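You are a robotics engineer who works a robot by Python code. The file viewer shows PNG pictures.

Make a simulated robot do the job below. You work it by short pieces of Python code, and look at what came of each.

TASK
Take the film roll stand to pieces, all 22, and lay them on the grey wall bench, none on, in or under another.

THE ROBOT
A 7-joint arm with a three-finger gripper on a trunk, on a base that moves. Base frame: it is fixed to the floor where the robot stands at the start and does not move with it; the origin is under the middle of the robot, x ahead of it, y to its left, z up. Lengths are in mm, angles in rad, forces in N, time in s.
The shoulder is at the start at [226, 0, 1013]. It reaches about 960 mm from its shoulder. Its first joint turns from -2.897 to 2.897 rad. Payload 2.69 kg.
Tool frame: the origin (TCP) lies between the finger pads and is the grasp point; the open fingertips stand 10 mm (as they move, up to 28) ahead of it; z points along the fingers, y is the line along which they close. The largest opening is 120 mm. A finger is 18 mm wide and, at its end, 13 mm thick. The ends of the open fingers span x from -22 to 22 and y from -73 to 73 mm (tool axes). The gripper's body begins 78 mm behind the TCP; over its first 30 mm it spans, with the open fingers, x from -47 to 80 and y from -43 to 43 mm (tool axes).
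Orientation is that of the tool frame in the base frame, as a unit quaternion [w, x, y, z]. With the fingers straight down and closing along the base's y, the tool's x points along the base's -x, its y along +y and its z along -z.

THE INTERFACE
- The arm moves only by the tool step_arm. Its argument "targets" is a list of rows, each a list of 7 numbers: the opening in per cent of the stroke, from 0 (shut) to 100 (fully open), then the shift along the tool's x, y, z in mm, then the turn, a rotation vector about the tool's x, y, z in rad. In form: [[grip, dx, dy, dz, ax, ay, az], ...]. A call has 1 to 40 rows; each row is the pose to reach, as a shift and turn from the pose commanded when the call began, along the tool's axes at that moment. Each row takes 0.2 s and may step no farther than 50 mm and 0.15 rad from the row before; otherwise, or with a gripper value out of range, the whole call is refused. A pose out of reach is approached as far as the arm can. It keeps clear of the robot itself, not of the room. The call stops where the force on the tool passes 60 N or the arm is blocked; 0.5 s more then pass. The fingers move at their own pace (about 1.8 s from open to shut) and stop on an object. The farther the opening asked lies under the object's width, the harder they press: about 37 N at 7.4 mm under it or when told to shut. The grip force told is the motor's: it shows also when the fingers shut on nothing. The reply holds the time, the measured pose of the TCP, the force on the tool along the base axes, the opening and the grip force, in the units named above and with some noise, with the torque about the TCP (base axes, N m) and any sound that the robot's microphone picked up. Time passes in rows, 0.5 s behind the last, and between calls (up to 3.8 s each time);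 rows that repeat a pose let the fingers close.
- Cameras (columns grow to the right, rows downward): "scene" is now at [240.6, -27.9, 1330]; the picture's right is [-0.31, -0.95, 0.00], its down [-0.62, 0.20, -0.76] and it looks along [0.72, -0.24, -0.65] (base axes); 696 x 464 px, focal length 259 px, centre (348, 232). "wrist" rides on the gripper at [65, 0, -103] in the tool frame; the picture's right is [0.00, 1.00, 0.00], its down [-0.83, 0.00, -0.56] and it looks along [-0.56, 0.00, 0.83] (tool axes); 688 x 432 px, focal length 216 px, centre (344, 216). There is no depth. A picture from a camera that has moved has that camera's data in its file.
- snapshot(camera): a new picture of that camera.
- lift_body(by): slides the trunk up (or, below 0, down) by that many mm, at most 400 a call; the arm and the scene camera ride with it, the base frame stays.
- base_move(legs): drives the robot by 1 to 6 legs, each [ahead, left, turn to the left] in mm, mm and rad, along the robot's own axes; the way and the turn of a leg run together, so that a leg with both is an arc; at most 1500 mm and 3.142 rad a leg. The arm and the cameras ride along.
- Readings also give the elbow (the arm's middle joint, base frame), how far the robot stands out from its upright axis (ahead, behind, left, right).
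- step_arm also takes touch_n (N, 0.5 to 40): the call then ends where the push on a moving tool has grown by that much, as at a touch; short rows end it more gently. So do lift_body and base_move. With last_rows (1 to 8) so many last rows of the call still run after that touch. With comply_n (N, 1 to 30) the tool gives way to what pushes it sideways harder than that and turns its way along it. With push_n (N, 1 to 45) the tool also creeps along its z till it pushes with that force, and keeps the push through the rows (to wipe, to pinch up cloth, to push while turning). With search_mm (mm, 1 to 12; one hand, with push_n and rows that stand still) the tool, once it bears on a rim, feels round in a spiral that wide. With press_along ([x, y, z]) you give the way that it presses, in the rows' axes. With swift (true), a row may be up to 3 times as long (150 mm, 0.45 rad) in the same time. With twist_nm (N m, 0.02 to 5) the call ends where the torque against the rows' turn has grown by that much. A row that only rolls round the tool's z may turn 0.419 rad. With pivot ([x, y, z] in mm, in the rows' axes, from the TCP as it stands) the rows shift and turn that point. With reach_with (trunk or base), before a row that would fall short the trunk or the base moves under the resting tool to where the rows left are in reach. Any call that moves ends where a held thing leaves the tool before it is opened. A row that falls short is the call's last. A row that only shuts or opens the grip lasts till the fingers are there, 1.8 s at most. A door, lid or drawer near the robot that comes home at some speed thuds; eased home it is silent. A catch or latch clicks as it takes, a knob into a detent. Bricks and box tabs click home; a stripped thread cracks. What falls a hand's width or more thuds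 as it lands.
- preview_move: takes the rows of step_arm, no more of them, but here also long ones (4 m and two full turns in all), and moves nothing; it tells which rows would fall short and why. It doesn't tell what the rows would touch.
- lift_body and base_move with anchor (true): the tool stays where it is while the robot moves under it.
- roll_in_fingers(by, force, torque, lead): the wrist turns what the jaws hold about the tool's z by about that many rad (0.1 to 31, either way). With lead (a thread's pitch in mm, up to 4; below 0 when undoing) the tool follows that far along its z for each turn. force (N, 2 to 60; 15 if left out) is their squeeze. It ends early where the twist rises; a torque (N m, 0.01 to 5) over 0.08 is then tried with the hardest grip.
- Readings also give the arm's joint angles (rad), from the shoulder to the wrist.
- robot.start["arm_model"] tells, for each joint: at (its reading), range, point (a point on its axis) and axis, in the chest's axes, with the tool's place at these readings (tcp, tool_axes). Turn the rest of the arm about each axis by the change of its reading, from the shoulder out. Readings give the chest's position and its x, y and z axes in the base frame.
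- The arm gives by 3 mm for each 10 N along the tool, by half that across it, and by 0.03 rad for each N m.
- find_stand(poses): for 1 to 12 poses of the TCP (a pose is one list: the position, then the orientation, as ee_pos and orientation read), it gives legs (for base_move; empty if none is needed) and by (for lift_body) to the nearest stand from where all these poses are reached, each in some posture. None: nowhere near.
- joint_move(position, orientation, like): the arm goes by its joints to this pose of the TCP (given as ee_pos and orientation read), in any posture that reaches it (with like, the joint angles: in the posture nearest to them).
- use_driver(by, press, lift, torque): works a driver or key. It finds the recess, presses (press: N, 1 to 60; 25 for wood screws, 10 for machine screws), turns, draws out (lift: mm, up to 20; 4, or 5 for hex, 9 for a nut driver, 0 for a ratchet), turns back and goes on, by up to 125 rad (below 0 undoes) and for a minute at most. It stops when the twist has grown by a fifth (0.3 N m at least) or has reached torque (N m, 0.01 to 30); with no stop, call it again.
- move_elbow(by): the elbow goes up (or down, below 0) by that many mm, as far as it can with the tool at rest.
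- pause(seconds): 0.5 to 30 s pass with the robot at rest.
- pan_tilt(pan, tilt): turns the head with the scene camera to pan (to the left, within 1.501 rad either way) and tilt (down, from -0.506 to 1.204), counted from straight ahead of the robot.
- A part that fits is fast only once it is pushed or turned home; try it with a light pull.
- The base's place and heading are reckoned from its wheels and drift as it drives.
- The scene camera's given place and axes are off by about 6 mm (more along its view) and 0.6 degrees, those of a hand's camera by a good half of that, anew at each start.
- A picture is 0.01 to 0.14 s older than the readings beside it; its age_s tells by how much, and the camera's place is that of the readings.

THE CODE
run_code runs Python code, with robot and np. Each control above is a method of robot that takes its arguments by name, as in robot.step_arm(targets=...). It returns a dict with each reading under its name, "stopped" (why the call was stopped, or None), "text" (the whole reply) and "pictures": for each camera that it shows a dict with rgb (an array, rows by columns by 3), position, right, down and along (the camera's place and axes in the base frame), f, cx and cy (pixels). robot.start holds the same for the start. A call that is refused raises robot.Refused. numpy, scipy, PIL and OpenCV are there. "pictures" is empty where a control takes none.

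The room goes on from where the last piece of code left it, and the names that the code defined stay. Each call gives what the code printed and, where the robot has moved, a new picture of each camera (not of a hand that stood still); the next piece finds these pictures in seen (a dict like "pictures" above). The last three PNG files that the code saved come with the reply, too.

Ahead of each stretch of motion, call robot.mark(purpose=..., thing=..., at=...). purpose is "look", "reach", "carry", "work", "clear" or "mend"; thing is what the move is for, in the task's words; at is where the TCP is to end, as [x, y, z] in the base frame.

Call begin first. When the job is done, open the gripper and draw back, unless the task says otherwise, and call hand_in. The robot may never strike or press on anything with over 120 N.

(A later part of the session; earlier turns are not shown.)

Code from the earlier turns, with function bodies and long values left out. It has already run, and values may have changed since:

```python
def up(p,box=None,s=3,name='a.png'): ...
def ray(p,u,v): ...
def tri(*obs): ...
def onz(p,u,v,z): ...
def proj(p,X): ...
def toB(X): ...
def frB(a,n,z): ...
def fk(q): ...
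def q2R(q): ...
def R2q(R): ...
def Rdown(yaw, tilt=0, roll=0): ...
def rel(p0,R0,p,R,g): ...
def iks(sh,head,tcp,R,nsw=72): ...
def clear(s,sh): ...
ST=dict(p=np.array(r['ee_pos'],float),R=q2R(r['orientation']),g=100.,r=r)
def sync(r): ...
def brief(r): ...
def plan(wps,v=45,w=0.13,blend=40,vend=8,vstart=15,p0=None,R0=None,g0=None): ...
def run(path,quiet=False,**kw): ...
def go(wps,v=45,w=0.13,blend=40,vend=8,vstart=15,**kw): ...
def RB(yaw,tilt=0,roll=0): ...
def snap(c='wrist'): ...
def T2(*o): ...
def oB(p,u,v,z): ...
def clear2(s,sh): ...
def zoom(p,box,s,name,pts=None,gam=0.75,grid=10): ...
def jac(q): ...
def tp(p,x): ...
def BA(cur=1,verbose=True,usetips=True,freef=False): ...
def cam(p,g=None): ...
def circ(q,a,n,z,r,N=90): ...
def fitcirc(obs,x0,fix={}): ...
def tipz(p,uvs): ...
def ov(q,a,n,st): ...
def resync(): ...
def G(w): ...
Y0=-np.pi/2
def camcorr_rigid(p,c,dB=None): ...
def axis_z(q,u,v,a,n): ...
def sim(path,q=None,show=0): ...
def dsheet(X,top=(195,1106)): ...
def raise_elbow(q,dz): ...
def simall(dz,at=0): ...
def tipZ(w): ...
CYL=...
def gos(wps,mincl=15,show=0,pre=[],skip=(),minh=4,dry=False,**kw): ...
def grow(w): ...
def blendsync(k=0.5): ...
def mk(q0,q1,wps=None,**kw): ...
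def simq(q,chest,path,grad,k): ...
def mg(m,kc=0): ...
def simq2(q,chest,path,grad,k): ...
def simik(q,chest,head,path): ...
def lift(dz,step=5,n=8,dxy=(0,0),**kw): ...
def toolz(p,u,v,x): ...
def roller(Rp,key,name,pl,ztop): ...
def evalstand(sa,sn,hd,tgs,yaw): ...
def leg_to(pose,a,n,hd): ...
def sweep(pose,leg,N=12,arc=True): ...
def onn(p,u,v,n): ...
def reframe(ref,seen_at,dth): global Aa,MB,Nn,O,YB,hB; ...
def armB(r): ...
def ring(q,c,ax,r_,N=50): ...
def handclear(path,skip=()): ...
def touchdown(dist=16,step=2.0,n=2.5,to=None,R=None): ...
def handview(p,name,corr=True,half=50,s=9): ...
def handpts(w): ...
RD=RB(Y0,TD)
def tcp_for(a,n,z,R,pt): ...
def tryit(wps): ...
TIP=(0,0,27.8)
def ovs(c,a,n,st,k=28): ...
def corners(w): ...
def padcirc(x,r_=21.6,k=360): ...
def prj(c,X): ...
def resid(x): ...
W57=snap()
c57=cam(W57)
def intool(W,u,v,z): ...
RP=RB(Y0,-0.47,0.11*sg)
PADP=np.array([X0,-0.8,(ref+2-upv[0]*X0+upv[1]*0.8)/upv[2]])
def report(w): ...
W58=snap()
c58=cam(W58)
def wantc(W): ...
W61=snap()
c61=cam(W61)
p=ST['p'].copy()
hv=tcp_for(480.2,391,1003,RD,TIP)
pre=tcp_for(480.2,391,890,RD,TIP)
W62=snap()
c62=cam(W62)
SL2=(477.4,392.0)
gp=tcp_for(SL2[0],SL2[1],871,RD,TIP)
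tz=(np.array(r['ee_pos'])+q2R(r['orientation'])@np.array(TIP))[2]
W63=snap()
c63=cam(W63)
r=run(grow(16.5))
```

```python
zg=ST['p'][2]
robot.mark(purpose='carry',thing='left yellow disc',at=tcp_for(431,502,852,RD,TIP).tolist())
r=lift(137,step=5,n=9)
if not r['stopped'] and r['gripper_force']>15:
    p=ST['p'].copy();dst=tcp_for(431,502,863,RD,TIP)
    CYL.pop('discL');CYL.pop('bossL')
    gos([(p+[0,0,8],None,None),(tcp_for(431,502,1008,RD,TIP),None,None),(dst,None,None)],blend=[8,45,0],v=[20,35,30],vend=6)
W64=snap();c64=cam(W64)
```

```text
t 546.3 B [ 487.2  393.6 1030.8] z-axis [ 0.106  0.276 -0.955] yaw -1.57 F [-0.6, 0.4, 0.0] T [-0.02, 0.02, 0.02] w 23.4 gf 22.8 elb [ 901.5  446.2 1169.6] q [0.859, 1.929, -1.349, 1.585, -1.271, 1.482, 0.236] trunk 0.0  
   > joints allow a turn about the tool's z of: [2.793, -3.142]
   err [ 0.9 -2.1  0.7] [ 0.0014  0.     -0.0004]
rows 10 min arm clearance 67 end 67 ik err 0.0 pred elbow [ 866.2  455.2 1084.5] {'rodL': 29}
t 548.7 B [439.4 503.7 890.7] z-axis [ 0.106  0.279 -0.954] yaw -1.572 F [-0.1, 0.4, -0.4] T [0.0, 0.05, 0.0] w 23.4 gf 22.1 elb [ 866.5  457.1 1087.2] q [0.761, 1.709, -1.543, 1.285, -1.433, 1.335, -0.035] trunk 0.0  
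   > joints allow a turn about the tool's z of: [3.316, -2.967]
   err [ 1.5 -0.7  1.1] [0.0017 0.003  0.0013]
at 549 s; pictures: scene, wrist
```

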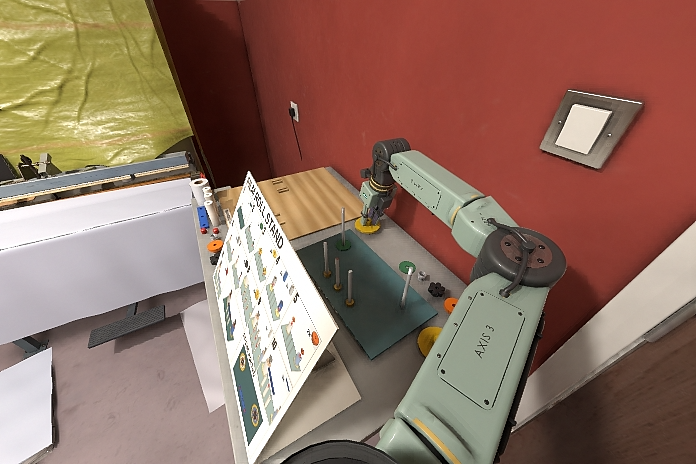

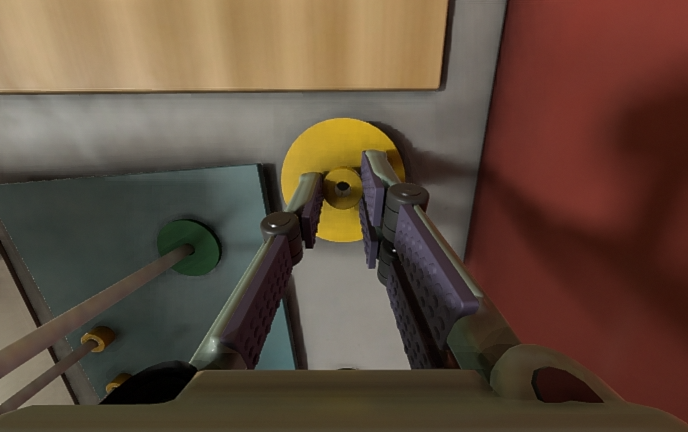

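```python
r=touchdown(22,step=2,n=2.5)
print('drop',zg-r['ee_pos'][2]);assert r['stopped'] and 11<zg-r['ee_pos'][2]<18
p=ST['p'].copy()
robot.mark(purpose='clear',thing='left yellow disc',at=(p+[0,0,40]).tolist())
ST['hold']=0
run(grow(36))
CYL['discL']=(431,503,40,846);CYL['bossL']=(431,503,12,860);CYL['rodL']=(477.6,392,4,981)
hv=tcp_for(477.2,392.2,1003,RP,PADP);pre=tcp_for(477.2,392.2,869,RP,PADP)
robot.mark(purpose='reach',thing='left green pad',at=pre.tolist())
gos([(p+[0,0,45],None,None),(tcp_for(462,440,1006,RP,PADP),RP,G(53)),(hv+[0,0,5],None,None),(pre,None,None)],blend=[22,30,18,0],v=[25,45,35,30],vend=6,skip=('discL','bossL'),minh=2)
blendsync()
W65=snap();c65=cam(W65)
zoom(c65,(284,150,404,270),8,'z1.png',ovs(c65,477.2,392.2,[(855,21.6)],50),gam=0.55)
```

```text
t 550.5 B [440.4 503.5 879.4] z-axis [ 0.106  0.276 -0.955] yaw -1.57 F [0.3, -0.5, -0.1] T [0.0, 0.04, 0.0] w 23.4 gf 22.6 elb [ 867.4  454.9 1080.5] q [0.764, 1.696, -1.555, 1.292, -1.442, 1.321, -0.033] trunk 0.0 STOP stopped in row 7: the force on the tool changed by as much as was asked; the commanded pose now lies on the row's line, as far along as the tool got
   > joints allow a turn about the tool's z of: [3.316, -2.967]
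   > stopped in row 7: the force on the tool changed by as much as was asked; the commanded pose now lies on the row's line, as far along as the tool got
drop 13.699999999999932
t 551.4 B [440.4 503.5 879.4] z-axis [ 0.106  0.276 -0.955] yaw -1.57 F [-0.3, 0.2, 0.5] T [-0.04, 0.02, -0.01] w 35.8 gf 0.0 elb [ 867.4  454.9 1080.5] q [0.764, 1.696, -1.555, 1.292, -1.442, 1.321, -0.033] trunk 0.0  
   > mean force: [0.09, 0.01, 0.4]
   > joints allow a turn about the tool's z of: [3.316, -2.967]
   err [ 0.9 -1.6  0. ] [ 0.0014  0.     -0.0004]
rows 13 min arm clearance 57 end 57 ik err 0.0 pred elbow [ 924.3  466.  1112.1] {'rodL': 6}
t 554.4 B [470.  389.4 902.2] z-axis [ 0.267  0.383 -0.884] yaw -1.57 F [0.2, -0.9, 0.4] T [0.04, 0.0, -0.02] w 53.8 gf 0.1 elb [ 924.2  466.5 1098.4] q [0.923, 1.744, -1.501, 1.869, -1.684, 1.199, 0.469] trunk 0.0  
   > joints allow a turn about the tool's z of: [2.967, -3.491]
   err [-0.4  1.5  3. ] [-0.0007  0.0042 -0.0006]
at 554 s; pictures: scene, wrist, z1.png
```

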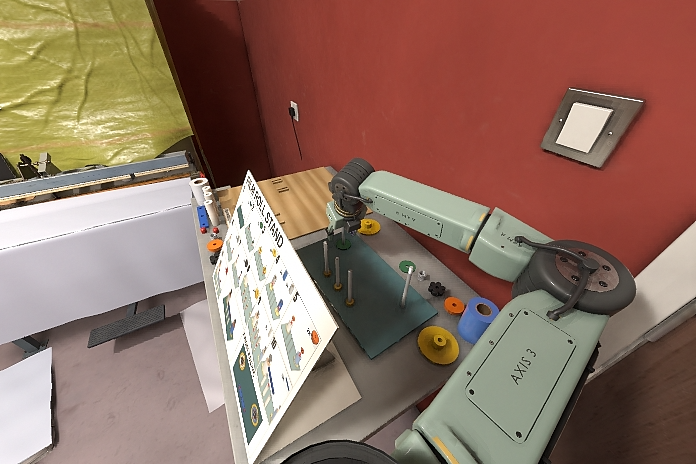

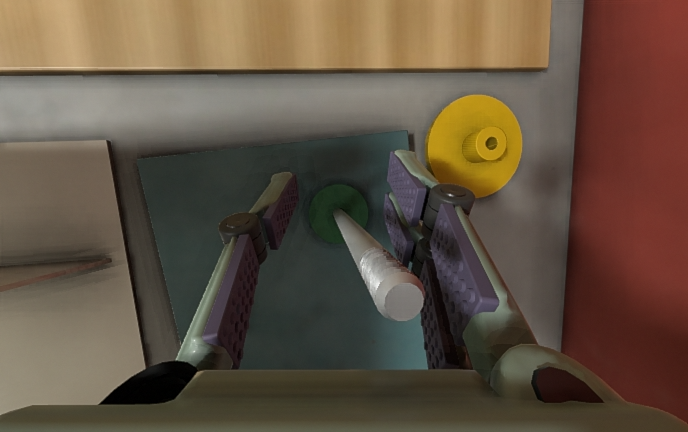

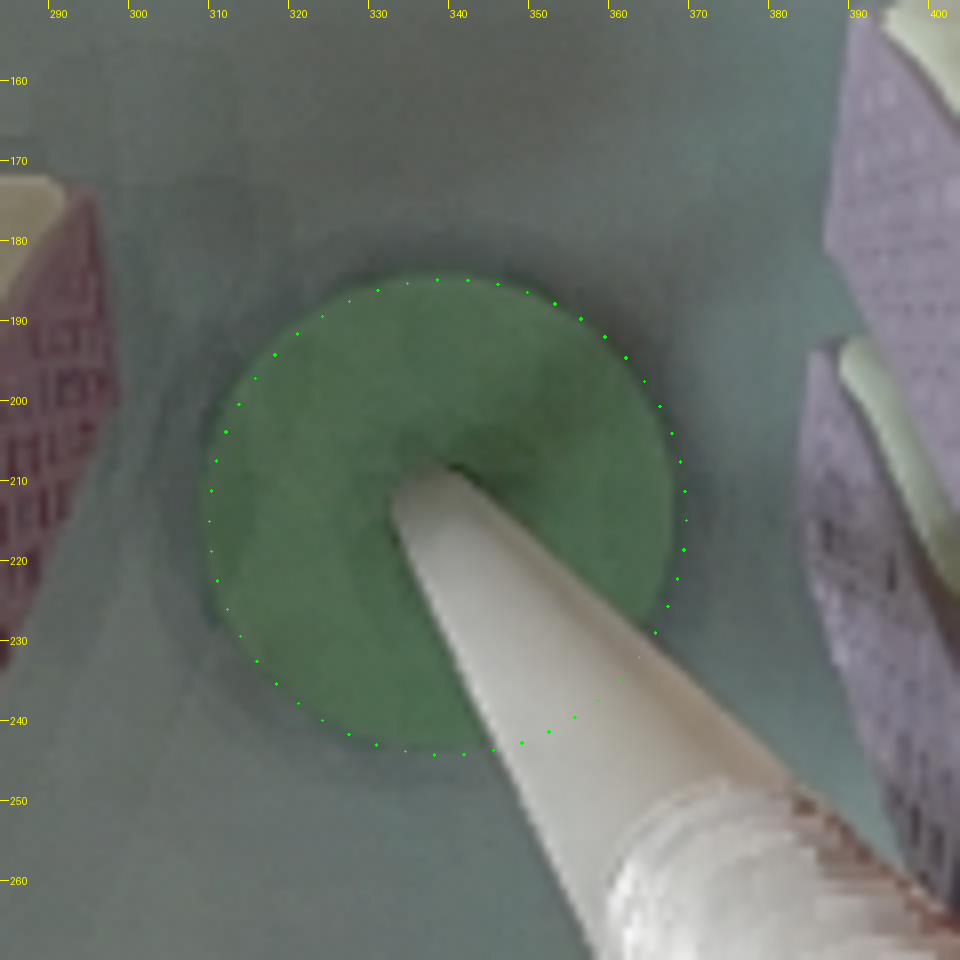

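```python
gp=tcp_for(476.6,391.6,857.5,RP,PADP)
robot.mark(purpose='reach',thing='left green pad',at=(gp-[0,0,5]).tolist())
r=gos([(gp,RP,None)],v=7,vend=4,vstart=6,skip=('rodL',),touch_n=4)
if not r['stopped']: r=touchdown(10,step=1.0,n=2.0)
report(53)
W66=snap();c66=cam(W66)
zoom(c66,(284,150,404,270),8,'z1.png',wantc(W66),gam=0.55)
```

```text
rows 2 min arm clearance 52 end 52 ik err 0.0 pred elbow [ 922.2  470.5 1091.7] {'r1': 28}
t 555.2 B [472.  390.1 888.4] z-axis [ 0.267  0.38  -0.885] yaw -1.573 F [-0.1, -0.1, 0.9] T [0.0, -0.01, -0.02] w 53.8 gf 0.0 elb [ 920.9  470.1 1092.2] q [0.925, 1.728, -1.525, 1.881, -1.71, 1.183, 0.482] trunk 0.0  
   > joints allow a turn about the tool's z of: [2.967, -3.491]
   err [-0.1 -1.4  0.7] [-0.0019  0.0013  0.0018]
t 557.4 B [471.8 390.9 882.8] z-axis [ 0.267  0.38  -0.885] yaw -1.573 F [-0.1, 0.0, 0.4] T [-0.01, 0.03, 0.0] w 53.8 gf 0.0 elb [ 922.5  469.8 1089.1] q [0.925, 1.721, -1.534, 1.883, -1.721, 1.175, 0.483] trunk 2.0 STOP stopped in row 9: the force on the tool changed by as much as was asked; the commanded pose now lies on the row's line, as far along as the tool got
   > joints allow a turn about the tool's z of: [2.967, -3.491]
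   > stopped in row 9: the force on the tool changed by as much as was asked; the commanded pose now lies on the row's line, as far along as the tool got
pad point [477.7 392.8 852.6] {'dbl in': 851.9, 'dbl out': 853.2, 'sgl in': 852.6, 'sgl out': 851.3}
at 557 s; pictures: scene, wrist, z1.png
```

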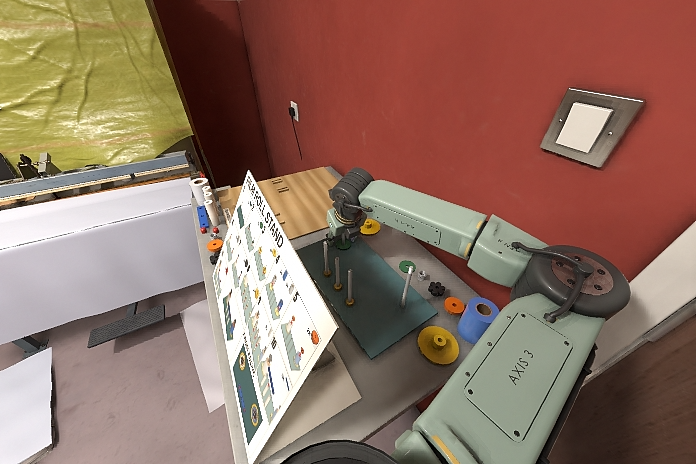

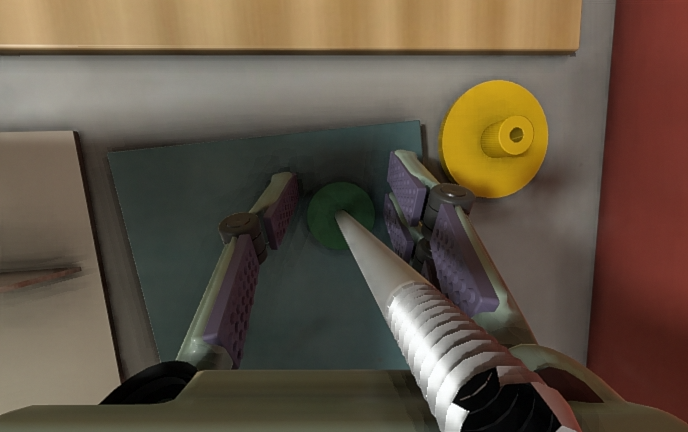

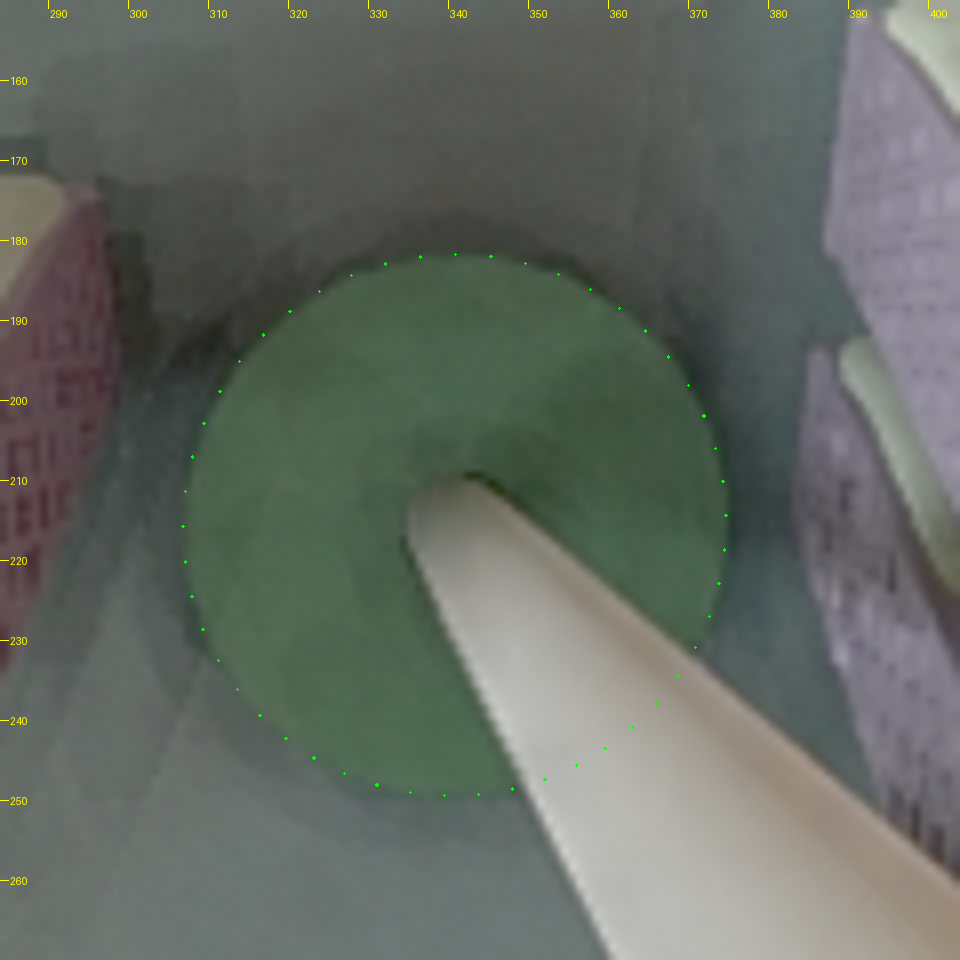

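```python
r=run(grow(32));ST['hold']=42
assert r['gripper_force']>15
robot.mark(purpose='carry',thing='left green pad',at=tcp_for(571,507,843,RP,PADP).tolist())
r=lift(139,step=4,n=7)
if not r['stopped'] and r['gripper_force']>15:
    p=ST['p'].copy();dst=tcp_for(571,507,852,RP,PADP)
    r=gos([(p+[0,0,8],None,None),(tcp_for(571,507,1000,RP,PADP),None,None),(dst,None,None)],blend=[8,55,0],v=[18,32,28],vend=6)
W67=snap();c67=cam(W67)
zoom(c67,(284,150,404,330),5,'z2.png',wantc(W67),gam=0.55)
```

```text
t 558.8 B [470.6 390.1 883.4] z-axis [ 0.27   0.379 -0.885] yaw -1.567 F [-0.4, 0.4, 3.0] T [-0.03, -0.08, 0.02] w 39.7 gf 36.1 elb [ 920.8  468.  1089.2] q [0.923, 1.723, -1.536, 1.883, -1.724, 1.176, 0.485] trunk 2.0  
   > mean force: [0.38, -0.58, 1.84]
   > joints allow a turn about the tool's z of: [2.967, -3.491]
   err [ 0.4 -0.1  0.6] [-0.0051  0.0008 -0.0035]
t 566.2 B [ 471.2  390.1 1022.4] z-axis [ 0.27   0.382 -0.884] yaw -1.569 F [-0.5, 0.2, 1.1] T [-0.01, -0.01, -0.01] w 39.7 gf 35.8 elb [ 920.9  451.7 1155. ] q [0.906, 1.887, -1.321, 1.749, -1.482, 1.346, 0.382] trunk 2.0  
   > joints allow a turn about the tool's z of: [2.618, -3.316]
   err [ 0.2 -0.7  0.6] [-0.0034  0.0048 -0.0012]
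rows 11 min arm clearance 45 end 45 ik err 0.0 pred elbow [1031.3  477.5 1059.1] {'rodL': 19}
t 568.7 B [566.3 502.4 880.6] z-axis [ 0.264  0.378 -0.887] yaw -1.572 F [0.0, 0.1, -1.2] T [0.02, 0.0, 0.03] w 39.7 gf 35.6 elb [1031.1  478.8 1058.8] q [1.227, 1.632, -1.475, 1.881, -1.646, 1.19, 0.148] trunk 2.0  
   > joints allow a turn about the tool's z of: [3.142, -3.142]
   err [-3.  -0.2 -1.6] [ 0.0007 -0.0021  0.0006]
at 569 s; pictures: scene, wrist, z2.png
```

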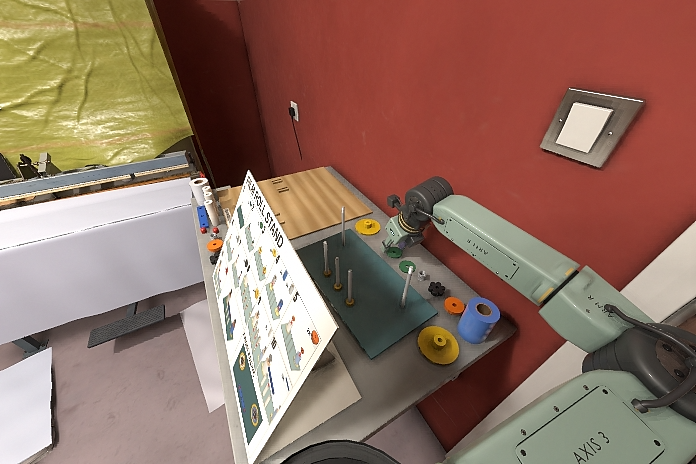

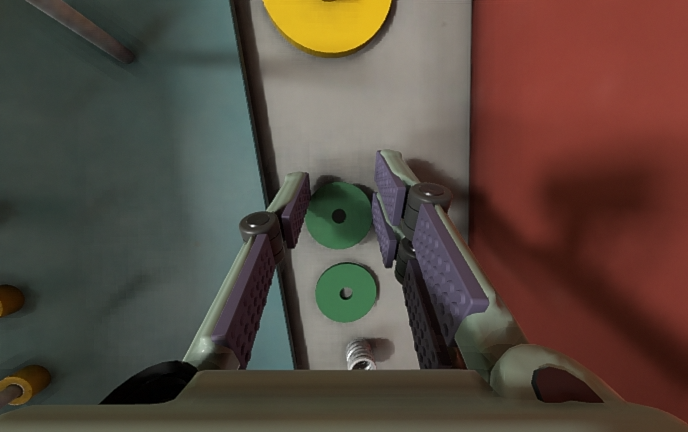

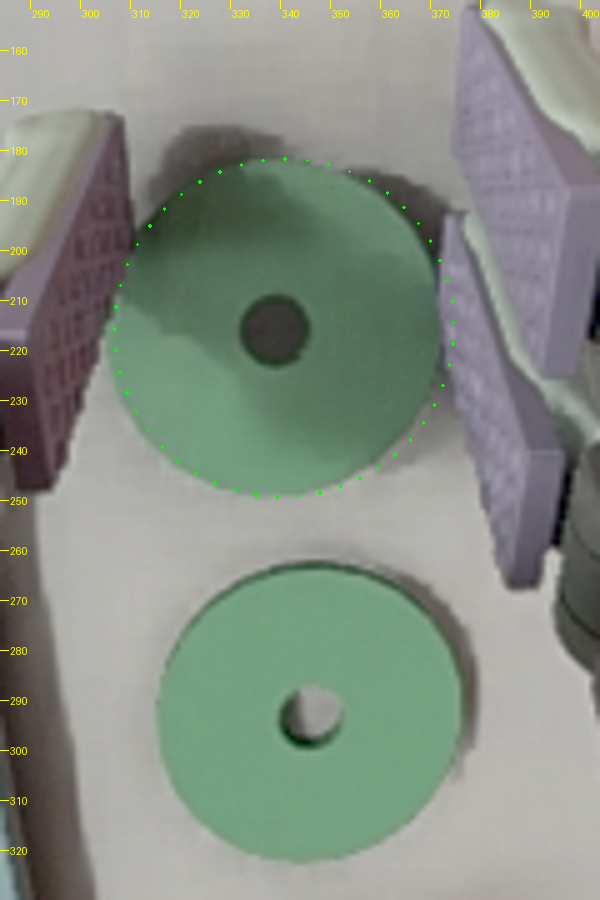

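```python
r=touchdown(16,step=2,n=2.5)
report(40)
zoom(W58,(125,80,190,140),14,'z1.png',ovs(c58,662.5,309.7,[(851,10),(861,10)],40),gam=0.55,grid=5)
zoom(W57,(130,0,215,135),7,'z2.png',ovs(c57,662.5,309.7,[(851,10),(861,10)],40)+ovs(c57,610.5,305.3,[(851,10),(861,10)],40),gam=0.55,grid=5)
zoom(W64,(70,315,140,400),11,'z3.png',ovs(c64,559,301.3,[(851,10),(861,10)],40),gam=0.55,grid=5)
```

```text
t 570.3 B [564.5 504.7 873. ] z-axis [ 0.264  0.378 -0.887] yaw -1.572 F [0.2, 0.7, -0.1] T [-0.01, 0.0, 0.01] w 39.7 gf 35.6 elb [1030.   477.2 1055.8] q [1.225, 1.623, -1.487, 1.876, -1.656, 1.183, 0.145] trunk 2.0 STOP stopped in row 6: the force on the tool changed by as much as was asked; the commanded pose now lies on the row's line, as far along as the tool got
   > joints allow a turn about the tool's z of: [3.142, -3.142]
   > stopped in row 6: the force on the tool changed by as much as was asked; the commanded pose now lies on the row's line, as far along as the tool got
pad point [570.5 506.6 842.8] {'dbl in': 840.7, 'dbl out': 841.9, 'sgl in': 842.6, 'sgl out': 841.4}
at 570 s; pictures: scene, wrist, z1.png, z2.png, z3.png
```

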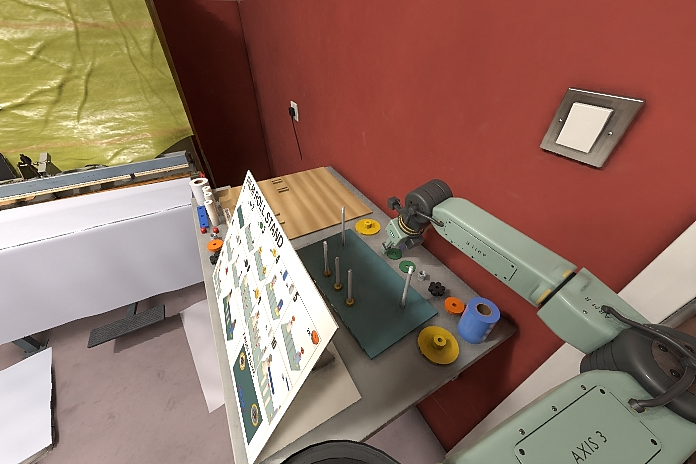

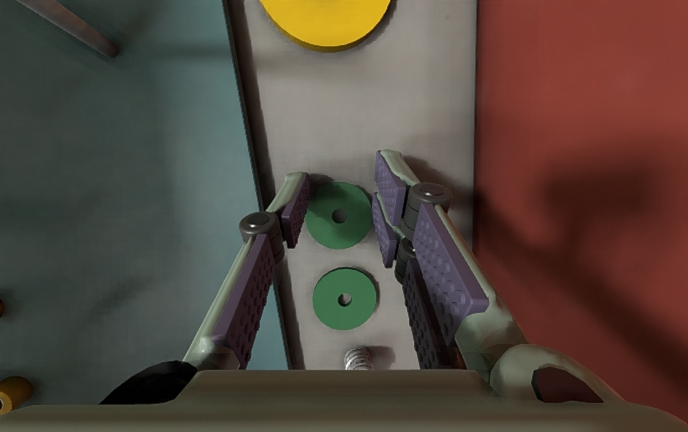

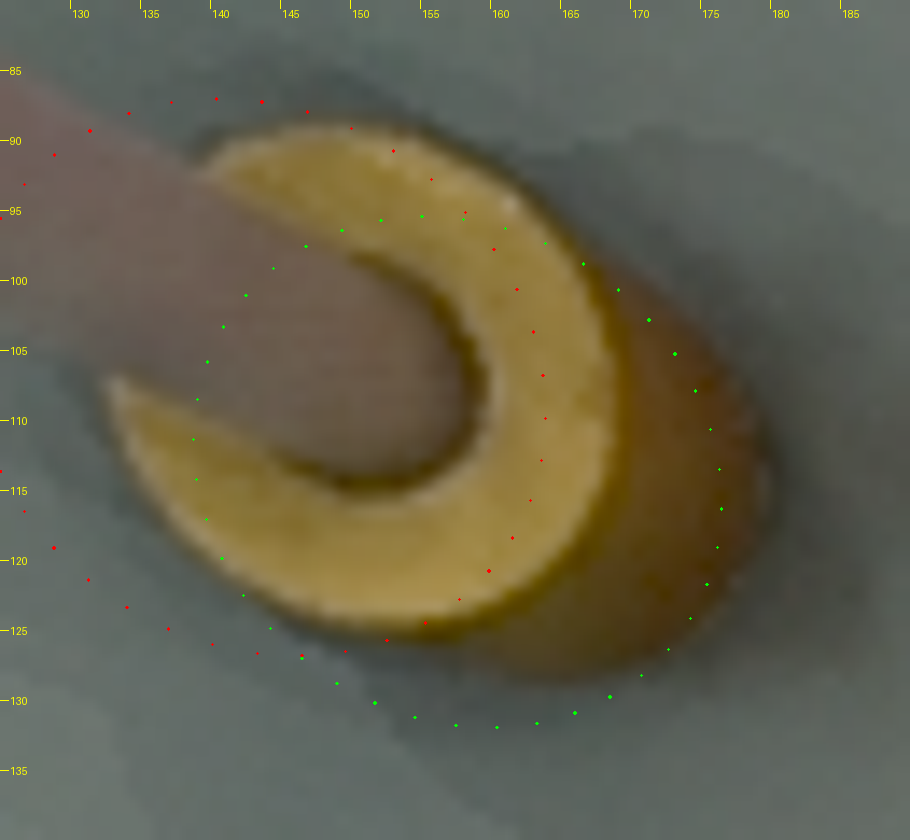

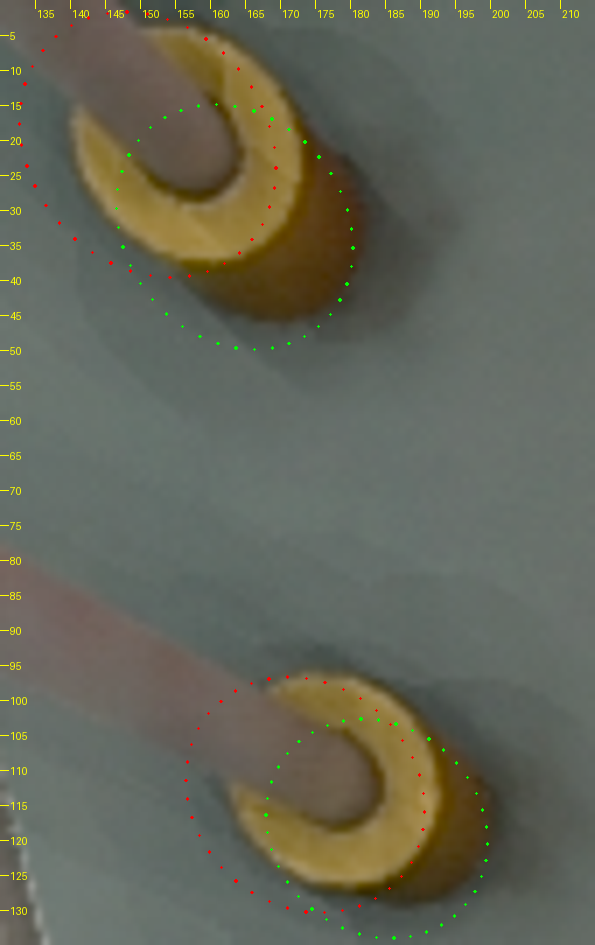

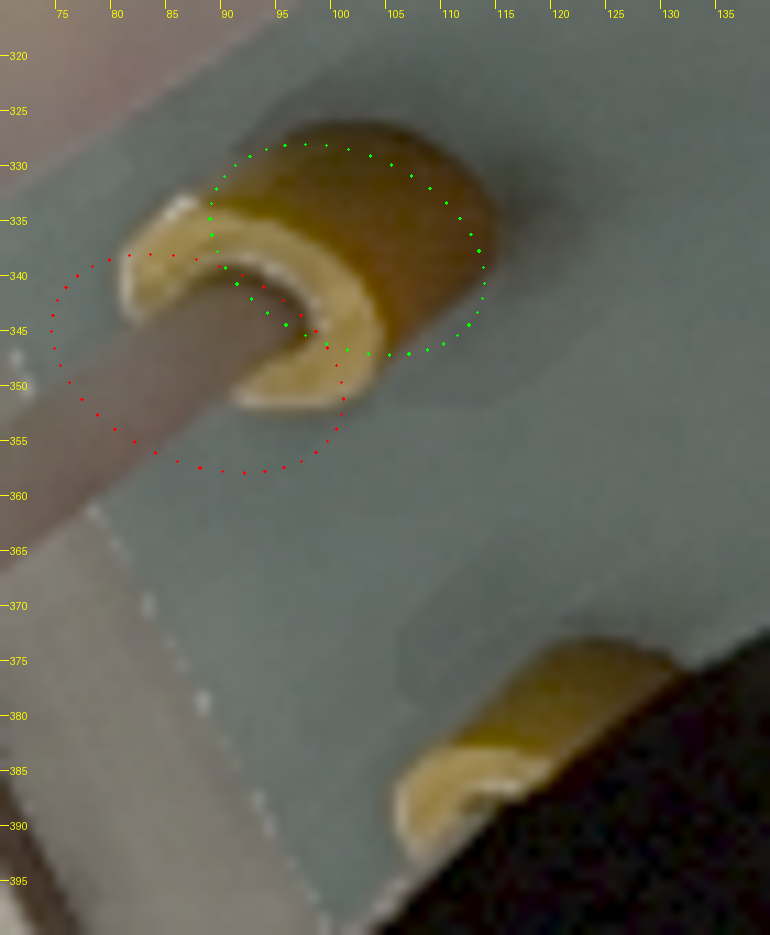

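```python
p=ST['p'].copy()
robot.mark(purpose='clear',thing='left green pad',at=(p+[0,0,40]).tolist())
ST['hold']=0
run(grow(49))
CYL['greenL']=(570,506,22,845)
R1,R2,R3=(557.5,302.5),(609.3,306.6),(661.5,311.3)
CYL['r1']=(*R1,4,962);CYL['r2']=(*R2,4,954);CYL['r3']=(*R3,4,962)
RV=RB(Y0)
hv=frB(*R1,1012);pre=frB(*R1,905)
robot.mark(purpose='reach',thing='left yellow washer',at=pre.tolist())
gos([(p+[0,0,50],None,None),(frB(558,365,1014),RV,G(32)),(hv,None,None),(pre,None,G(30))],blend=[25,40,18,0],v=[25,45,35,28],vend=6,skip=('greenL',))
blendsync()
W68=snap();c68=cam(W68)
zoom(c68,(294,130,394,330),5,'z1.png',ovs(c68,*R1,[(859.3,9),(961,4)],40),gam=0.55)
```

```text
t 571.0 B [564.2 504.9 873. ] z-axis [ 0.262  0.378 -0.888] yaw -1.57 F [-0.1, 0.5, -0.4] T [-0.01, -0.01, -0.02] w 48.4 gf 0.1 elb [1030.   477.2 1055.8] q [1.223, 1.625, -1.487, 1.874, -1.656, 1.183, 0.145] trunk 2.0  
   > mean force: [-0.19, 0.24, 0.24]
   > joints allow a turn about the tool's z of: [3.142, -3.142]
   err [0.1 0.9 0. ] [ 0.0022 -0.0039 -0.0009]
rows 13 min arm clearance 46 end 62 ik err 0.0 pred elbow [ 885.9  453.7 1128. ] {'r1': 11, 'r2': 27}
t 573.9 B [557.4 303.3 905. ] z-axis [ 0.002  0.001 -1.   ] yaw -1.573 F [-0.2, 0.4, 0.3] T [-0.04, 0.0, -0.04] w 30.6 gf 0.1 elb [ 889.3  449.3 1143.5] q [0.819, 1.871, -1.51, 1.887, -1.267, 1.532, 0.51] trunk 2.0  
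   > joints allow a turn about the tool's z of: [2.618, -3.491]
   err [ 0.8 -0.3  0. ] [-0.0011  0.0017  0.0024]
at 574 s; pictures: scene, wrist, z1.png
```

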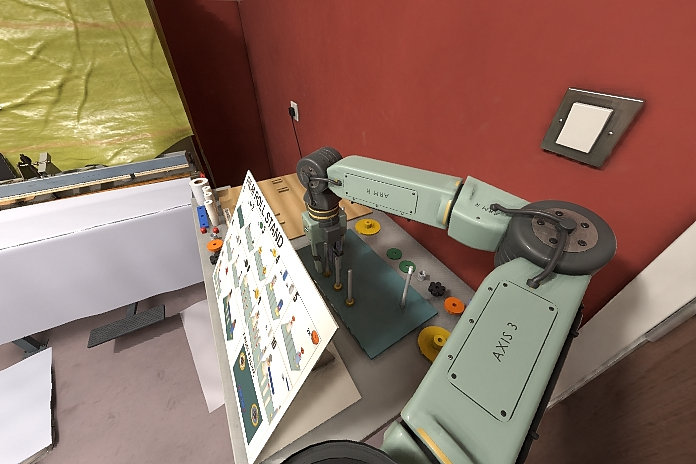

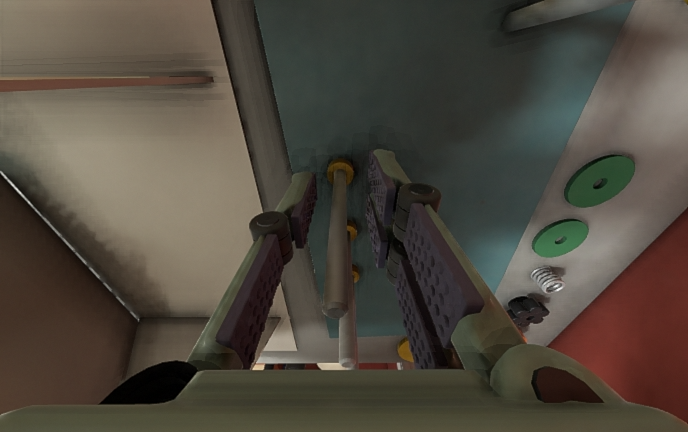

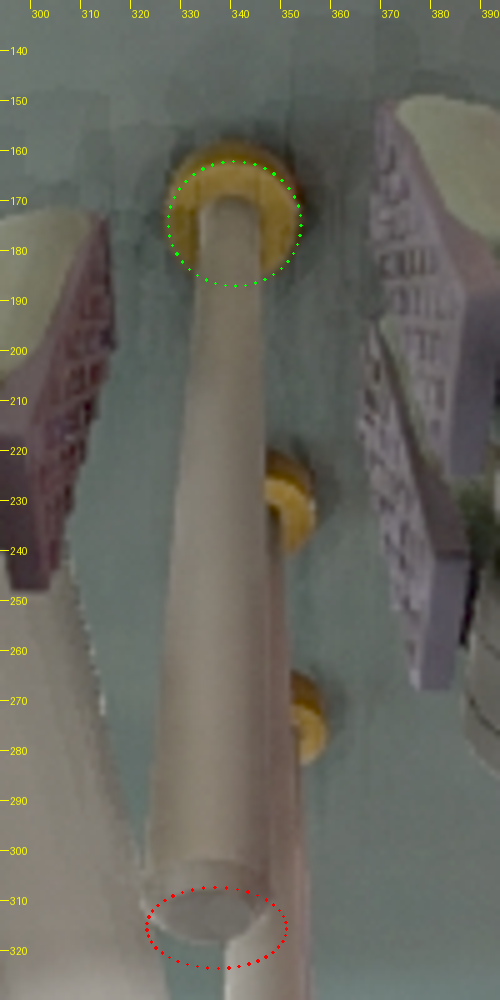

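```python
def down_grip(a,n,z,key):
    gp=frB(a,n,z)
    r=gos([(gp,RV,G(27))],v=7,vend=3,vstart=6,skip=(key,),touch_n=2.0)
    if r['stopped']: ST['p']=frB(a,n,r['ee_pos'][2]+0.4);ST['R']=RV
    print('tips at',r['ee_pos'][2]-27.8)
    r=run(grow(10.5));ST['hold']=18
    return r
robot.mark(purpose='reach',thing='left yellow washer',at=frB(557.3,302.4,883).tolist())
r=down_grip(557.3,302.4,883,'r1')
W69=snap();c69=cam(W69)
zoom(c69,(294,130,394,400),4,'z1.png',ovs(c69,*R1,[(859.3,9)],40),gam=0.55)
```

```text
rows 4 min arm clearance 58 end 58 ik err 0.0 pred elbow [ 886.2  452.1 1134.1] {'r2': 19}
t 575.6 B [558.1 303.2 884.5] z-axis [ 0.002  0.004 -1.   ] yaw -1.57 F [0.1, 0.2, 0.4] T [-0.01, -0.02, 0.0] w 27.4 gf 0.1 elb [ 887.1  449.2 1134.3] q [0.817, 1.848, -1.545, 1.906, -1.3, 1.501, 0.52] trunk 2.0  
   > joints allow a turn about the tool's z of: [2.618, -3.491]
   err [ 0.4 -1.1  1.5] [-0.0006  0.0044 -0.0004]
tips at 856.7
t 576.5 B [558.1 303.1 884.4] z-axis [ 0.001  0.006 -1.   ] yaw -1.57 F [-0.5, -0.7, 0.0] T [-0.02, -0.03, 0.0] w 16.3 gf 21.2 elb [ 885.6  451.7 1136.3] q [0.817, 1.848, -1.545, 1.906, -1.3, 1.501, 0.52] trunk 2.0  
   > mean force: [-0.06, 0.4, -0.07]
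   > joints allow a turn about the tool's z of: [2.618, -3.491]
   err [ 0.3 -1.   1.4] [ 0.001   0.0056 -0.0004]
at 576 s; pictures: scene, wrist, z1.png
```

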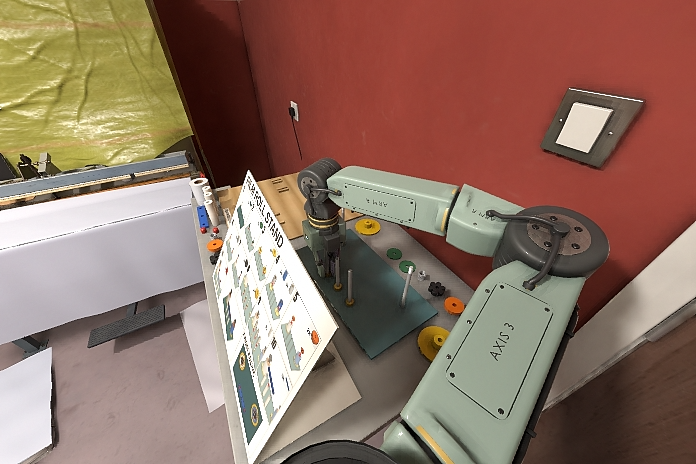

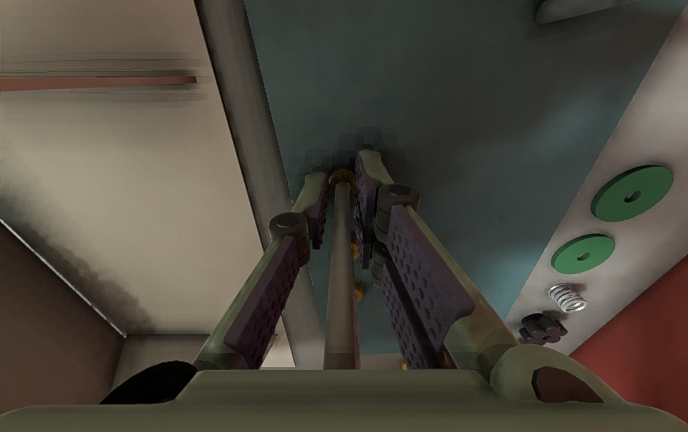

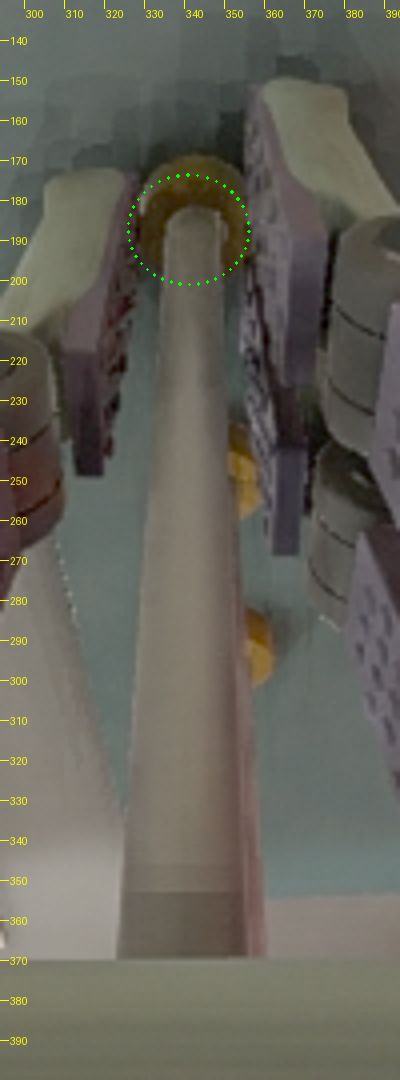

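```python
zg=ST['r']['ee_pos'][2]
robot.mark(purpose='carry',thing='left yellow washer',at=frB(499,506,874).tolist())
ST['g']=G(7)
r=lift(100,step=5,n=7)
W70=snap();c70=cam(W70)
zoom(c69,(314,155,374,215),12,'z1.png',gam=0.5,grid=5);zoom(c70,(314,155,374,215),12,'z2.png',gam=0.5,grid=5)
```

```text
t 580.8 B [557.5 302.1 983.8] z-axis [-0.004  0.002 -1.   ] yaw -1.573 F [-2.1, -0.3, -0.6] T [-0.01, 0.03, 0.0] w 16.3 gf 37.1 elb [ 892.3  439.  1176.9] q [0.817, 1.963, -1.391, 1.798, -1.145, 1.642, 0.469] trunk 2.0  
   > joints allow a turn about the tool's z of: [2.618, -3.491]
   err [-0.4 -0.1  0.8] [0.0044 0.0006 0.0024]
at 581 s; pictures: scene, wrist, z1.png, z2.png
```

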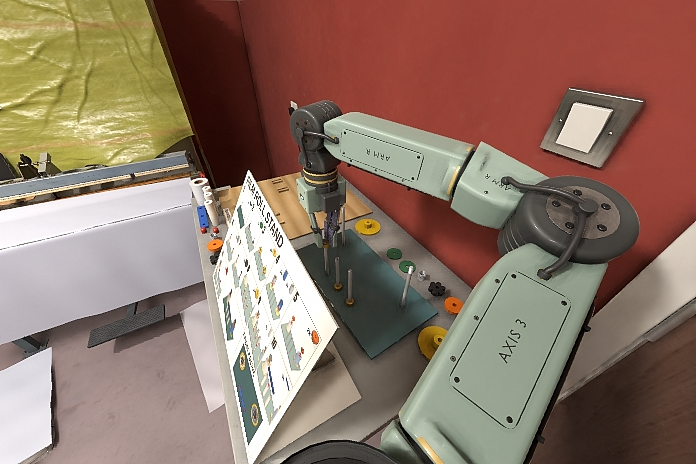

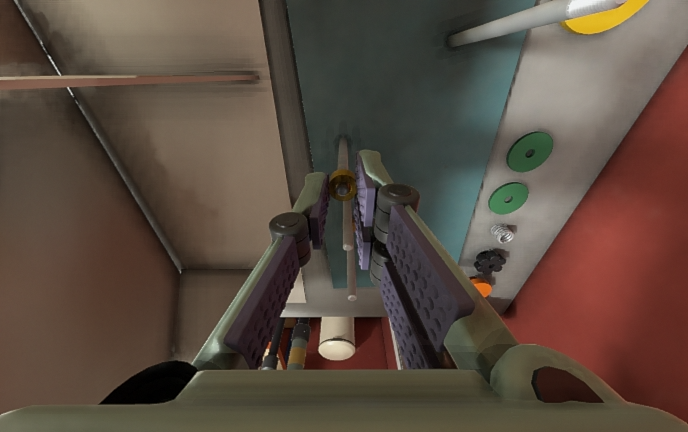

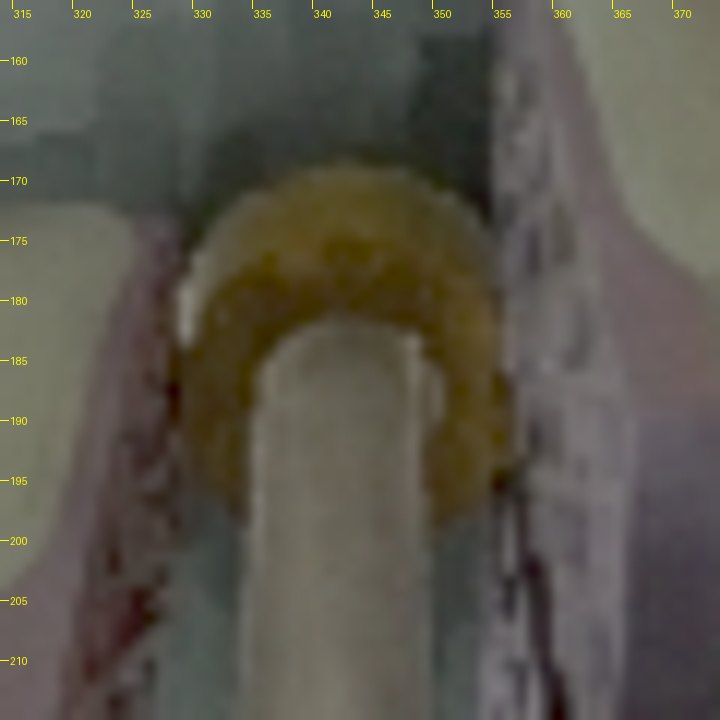

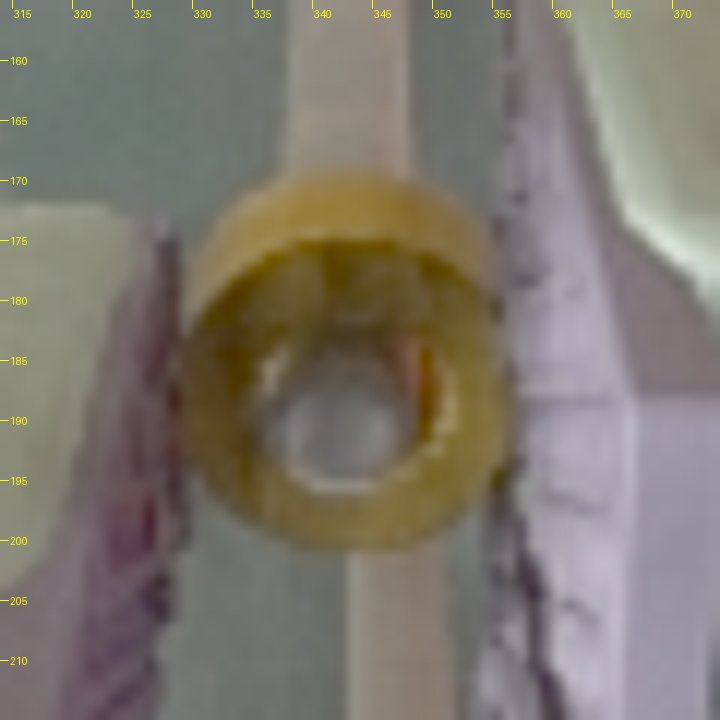

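```python
def carry_washer(a,n,zplace,key,extra):
    p=ST['p'].copy()
    gos([(p+[0,0,extra],None,None),(frB(a,n,p[2]+extra+4),None,None),(frB(a,n,zplace+9),None,None)],blend=[4,55,0],v=[8,38,28],vend=6,vstart=6,skip=(key,))
    assert ST['r']['gripper_force']>15
    r=touchdown(18,step=2,n=2.5)
    print('drop',zg-r['ee_pos'][2]);assert r['stopped'] and 7<zg-r['ee_pos'][2]<14
carry_washer(499,506,zg-10,'r1',26)
p=ST['p'].copy()
robot.mark(purpose='clear',thing='left yellow washer',at=(p+[0,0,40]).tolist())
ST['hold']=0
run(grow(28))
CYL['w1']=(499,506,9,849)
pre=frB(*R2,903)
robot.mark(purpose='reach',thing='middle yellow washer',at=pre.tolist())
gos([(p+[0,0,50],None,None),(frB(598,362,1006),RV,G(30)),(frB(*R2,1004),None,None),(pre,None,None)],blend=[25,40,18,0],v=[25,45,35,28],vend=6,skip=('w1','discL'))
blendsync()
W71=snap();c71=cam(W71)
zoom(c71,(294,130,394,330),5,'z1.png',ovs(c71,*R2,[(859.3,9),(953,3.6)],40),gam=0.55)
```

```text
rows 15 min arm clearance 65 end 72 ik err 0.0 pred elbow [ 855.7  450.5 1096. ] {'r2': 27, 'discL': 12, 'greenL': 29}
t 584.2 B [503.  506.4 883.7] z-axis [ 0.001  0.006 -1.   ] yaw -1.573 F [-0.6, 0.8, -0.5] T [0.02, 0.01, -0.02] w 16.3 gf 36.7 elb [ 860.6  449.7 1099.7] q [0.74, 1.759, -1.6, 1.246, -1.382, 1.599, -0.056] trunk 2.0  
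   > joints allow a turn about the tool's z of: [3.142, -2.793]
   err [-1.1 -3.9  0.3] [0.001  0.0056 0.0024]
t 586.2 B [500.1 506.4 874.5] z-axis [-0.001  0.004 -1.   ] yaw -1.573 F [-0.6, -0.4, -0.1] T [0.02, 0.01, 0.02] w 16.3 gf 37.4 elb [ 854.7  452.2 1097. ] q [0.731, 1.747, -1.611, 1.237, -1.391, 1.588, -0.059] trunk 2.0 STOP stopped in row 7: the force on the tool changed by as much as was asked; the commanded pose now lies on the row's line, as far along as the tool got
   > joints allow a turn about the tool's z of: [3.142, -2.793]
   > stopped in row 7: the force on the tool changed by as much as was asked; the commanded pose now lies on the row's line, as far along as the tool got
drop 9.899999999999977
t 586.9 B [500.1 506.4 874.4] z-axis [-0.001  0.004 -1.   ] yaw -1.573 F [0.4, -0.1, -0.1] T [0.02, 0.01, -0.01] w 28.3 gf 0.0 elb [ 854.7  452.2 1097. ] q [0.731, 1.747, -1.611, 1.237, -1.391, 1.588, -0.059] trunk 2.0  
   > mean force: [0.17, -0.14, 0.11]
   > joints allow a turn about the tool's z of: [3.142, -2.793]
   err [ 0.  -1.2 -0.1] [0.0022 0.0039 0.0024]
rows 13 min arm clearance 59 end 59 ik err 0.0 pred elbow [ 935.1  463.7 1132.3] {'r2': 11, 'r3': 27}
t 589.9 B [609.1 306.2 904.2] z-axis [ 0.001  0.006 -1.   ] yaw -1.573 F [0.6, -0.1, -0.4] T [0.01, 0.0, 0.01] w 29.3 gf 0.0 elb [ 938.3  464.8 1129.3] q [0.96, 1.827, -1.44, 2.049, -1.285, 1.564, 0.543] trunk 2.0  
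   > joints allow a turn about the tool's z of: [2.618, -3.491]
   err [-0.3  0.3  1.2] [0.001  0.0056 0.0024]
at 590 s; pictures: scene, wrist, z1.png
```

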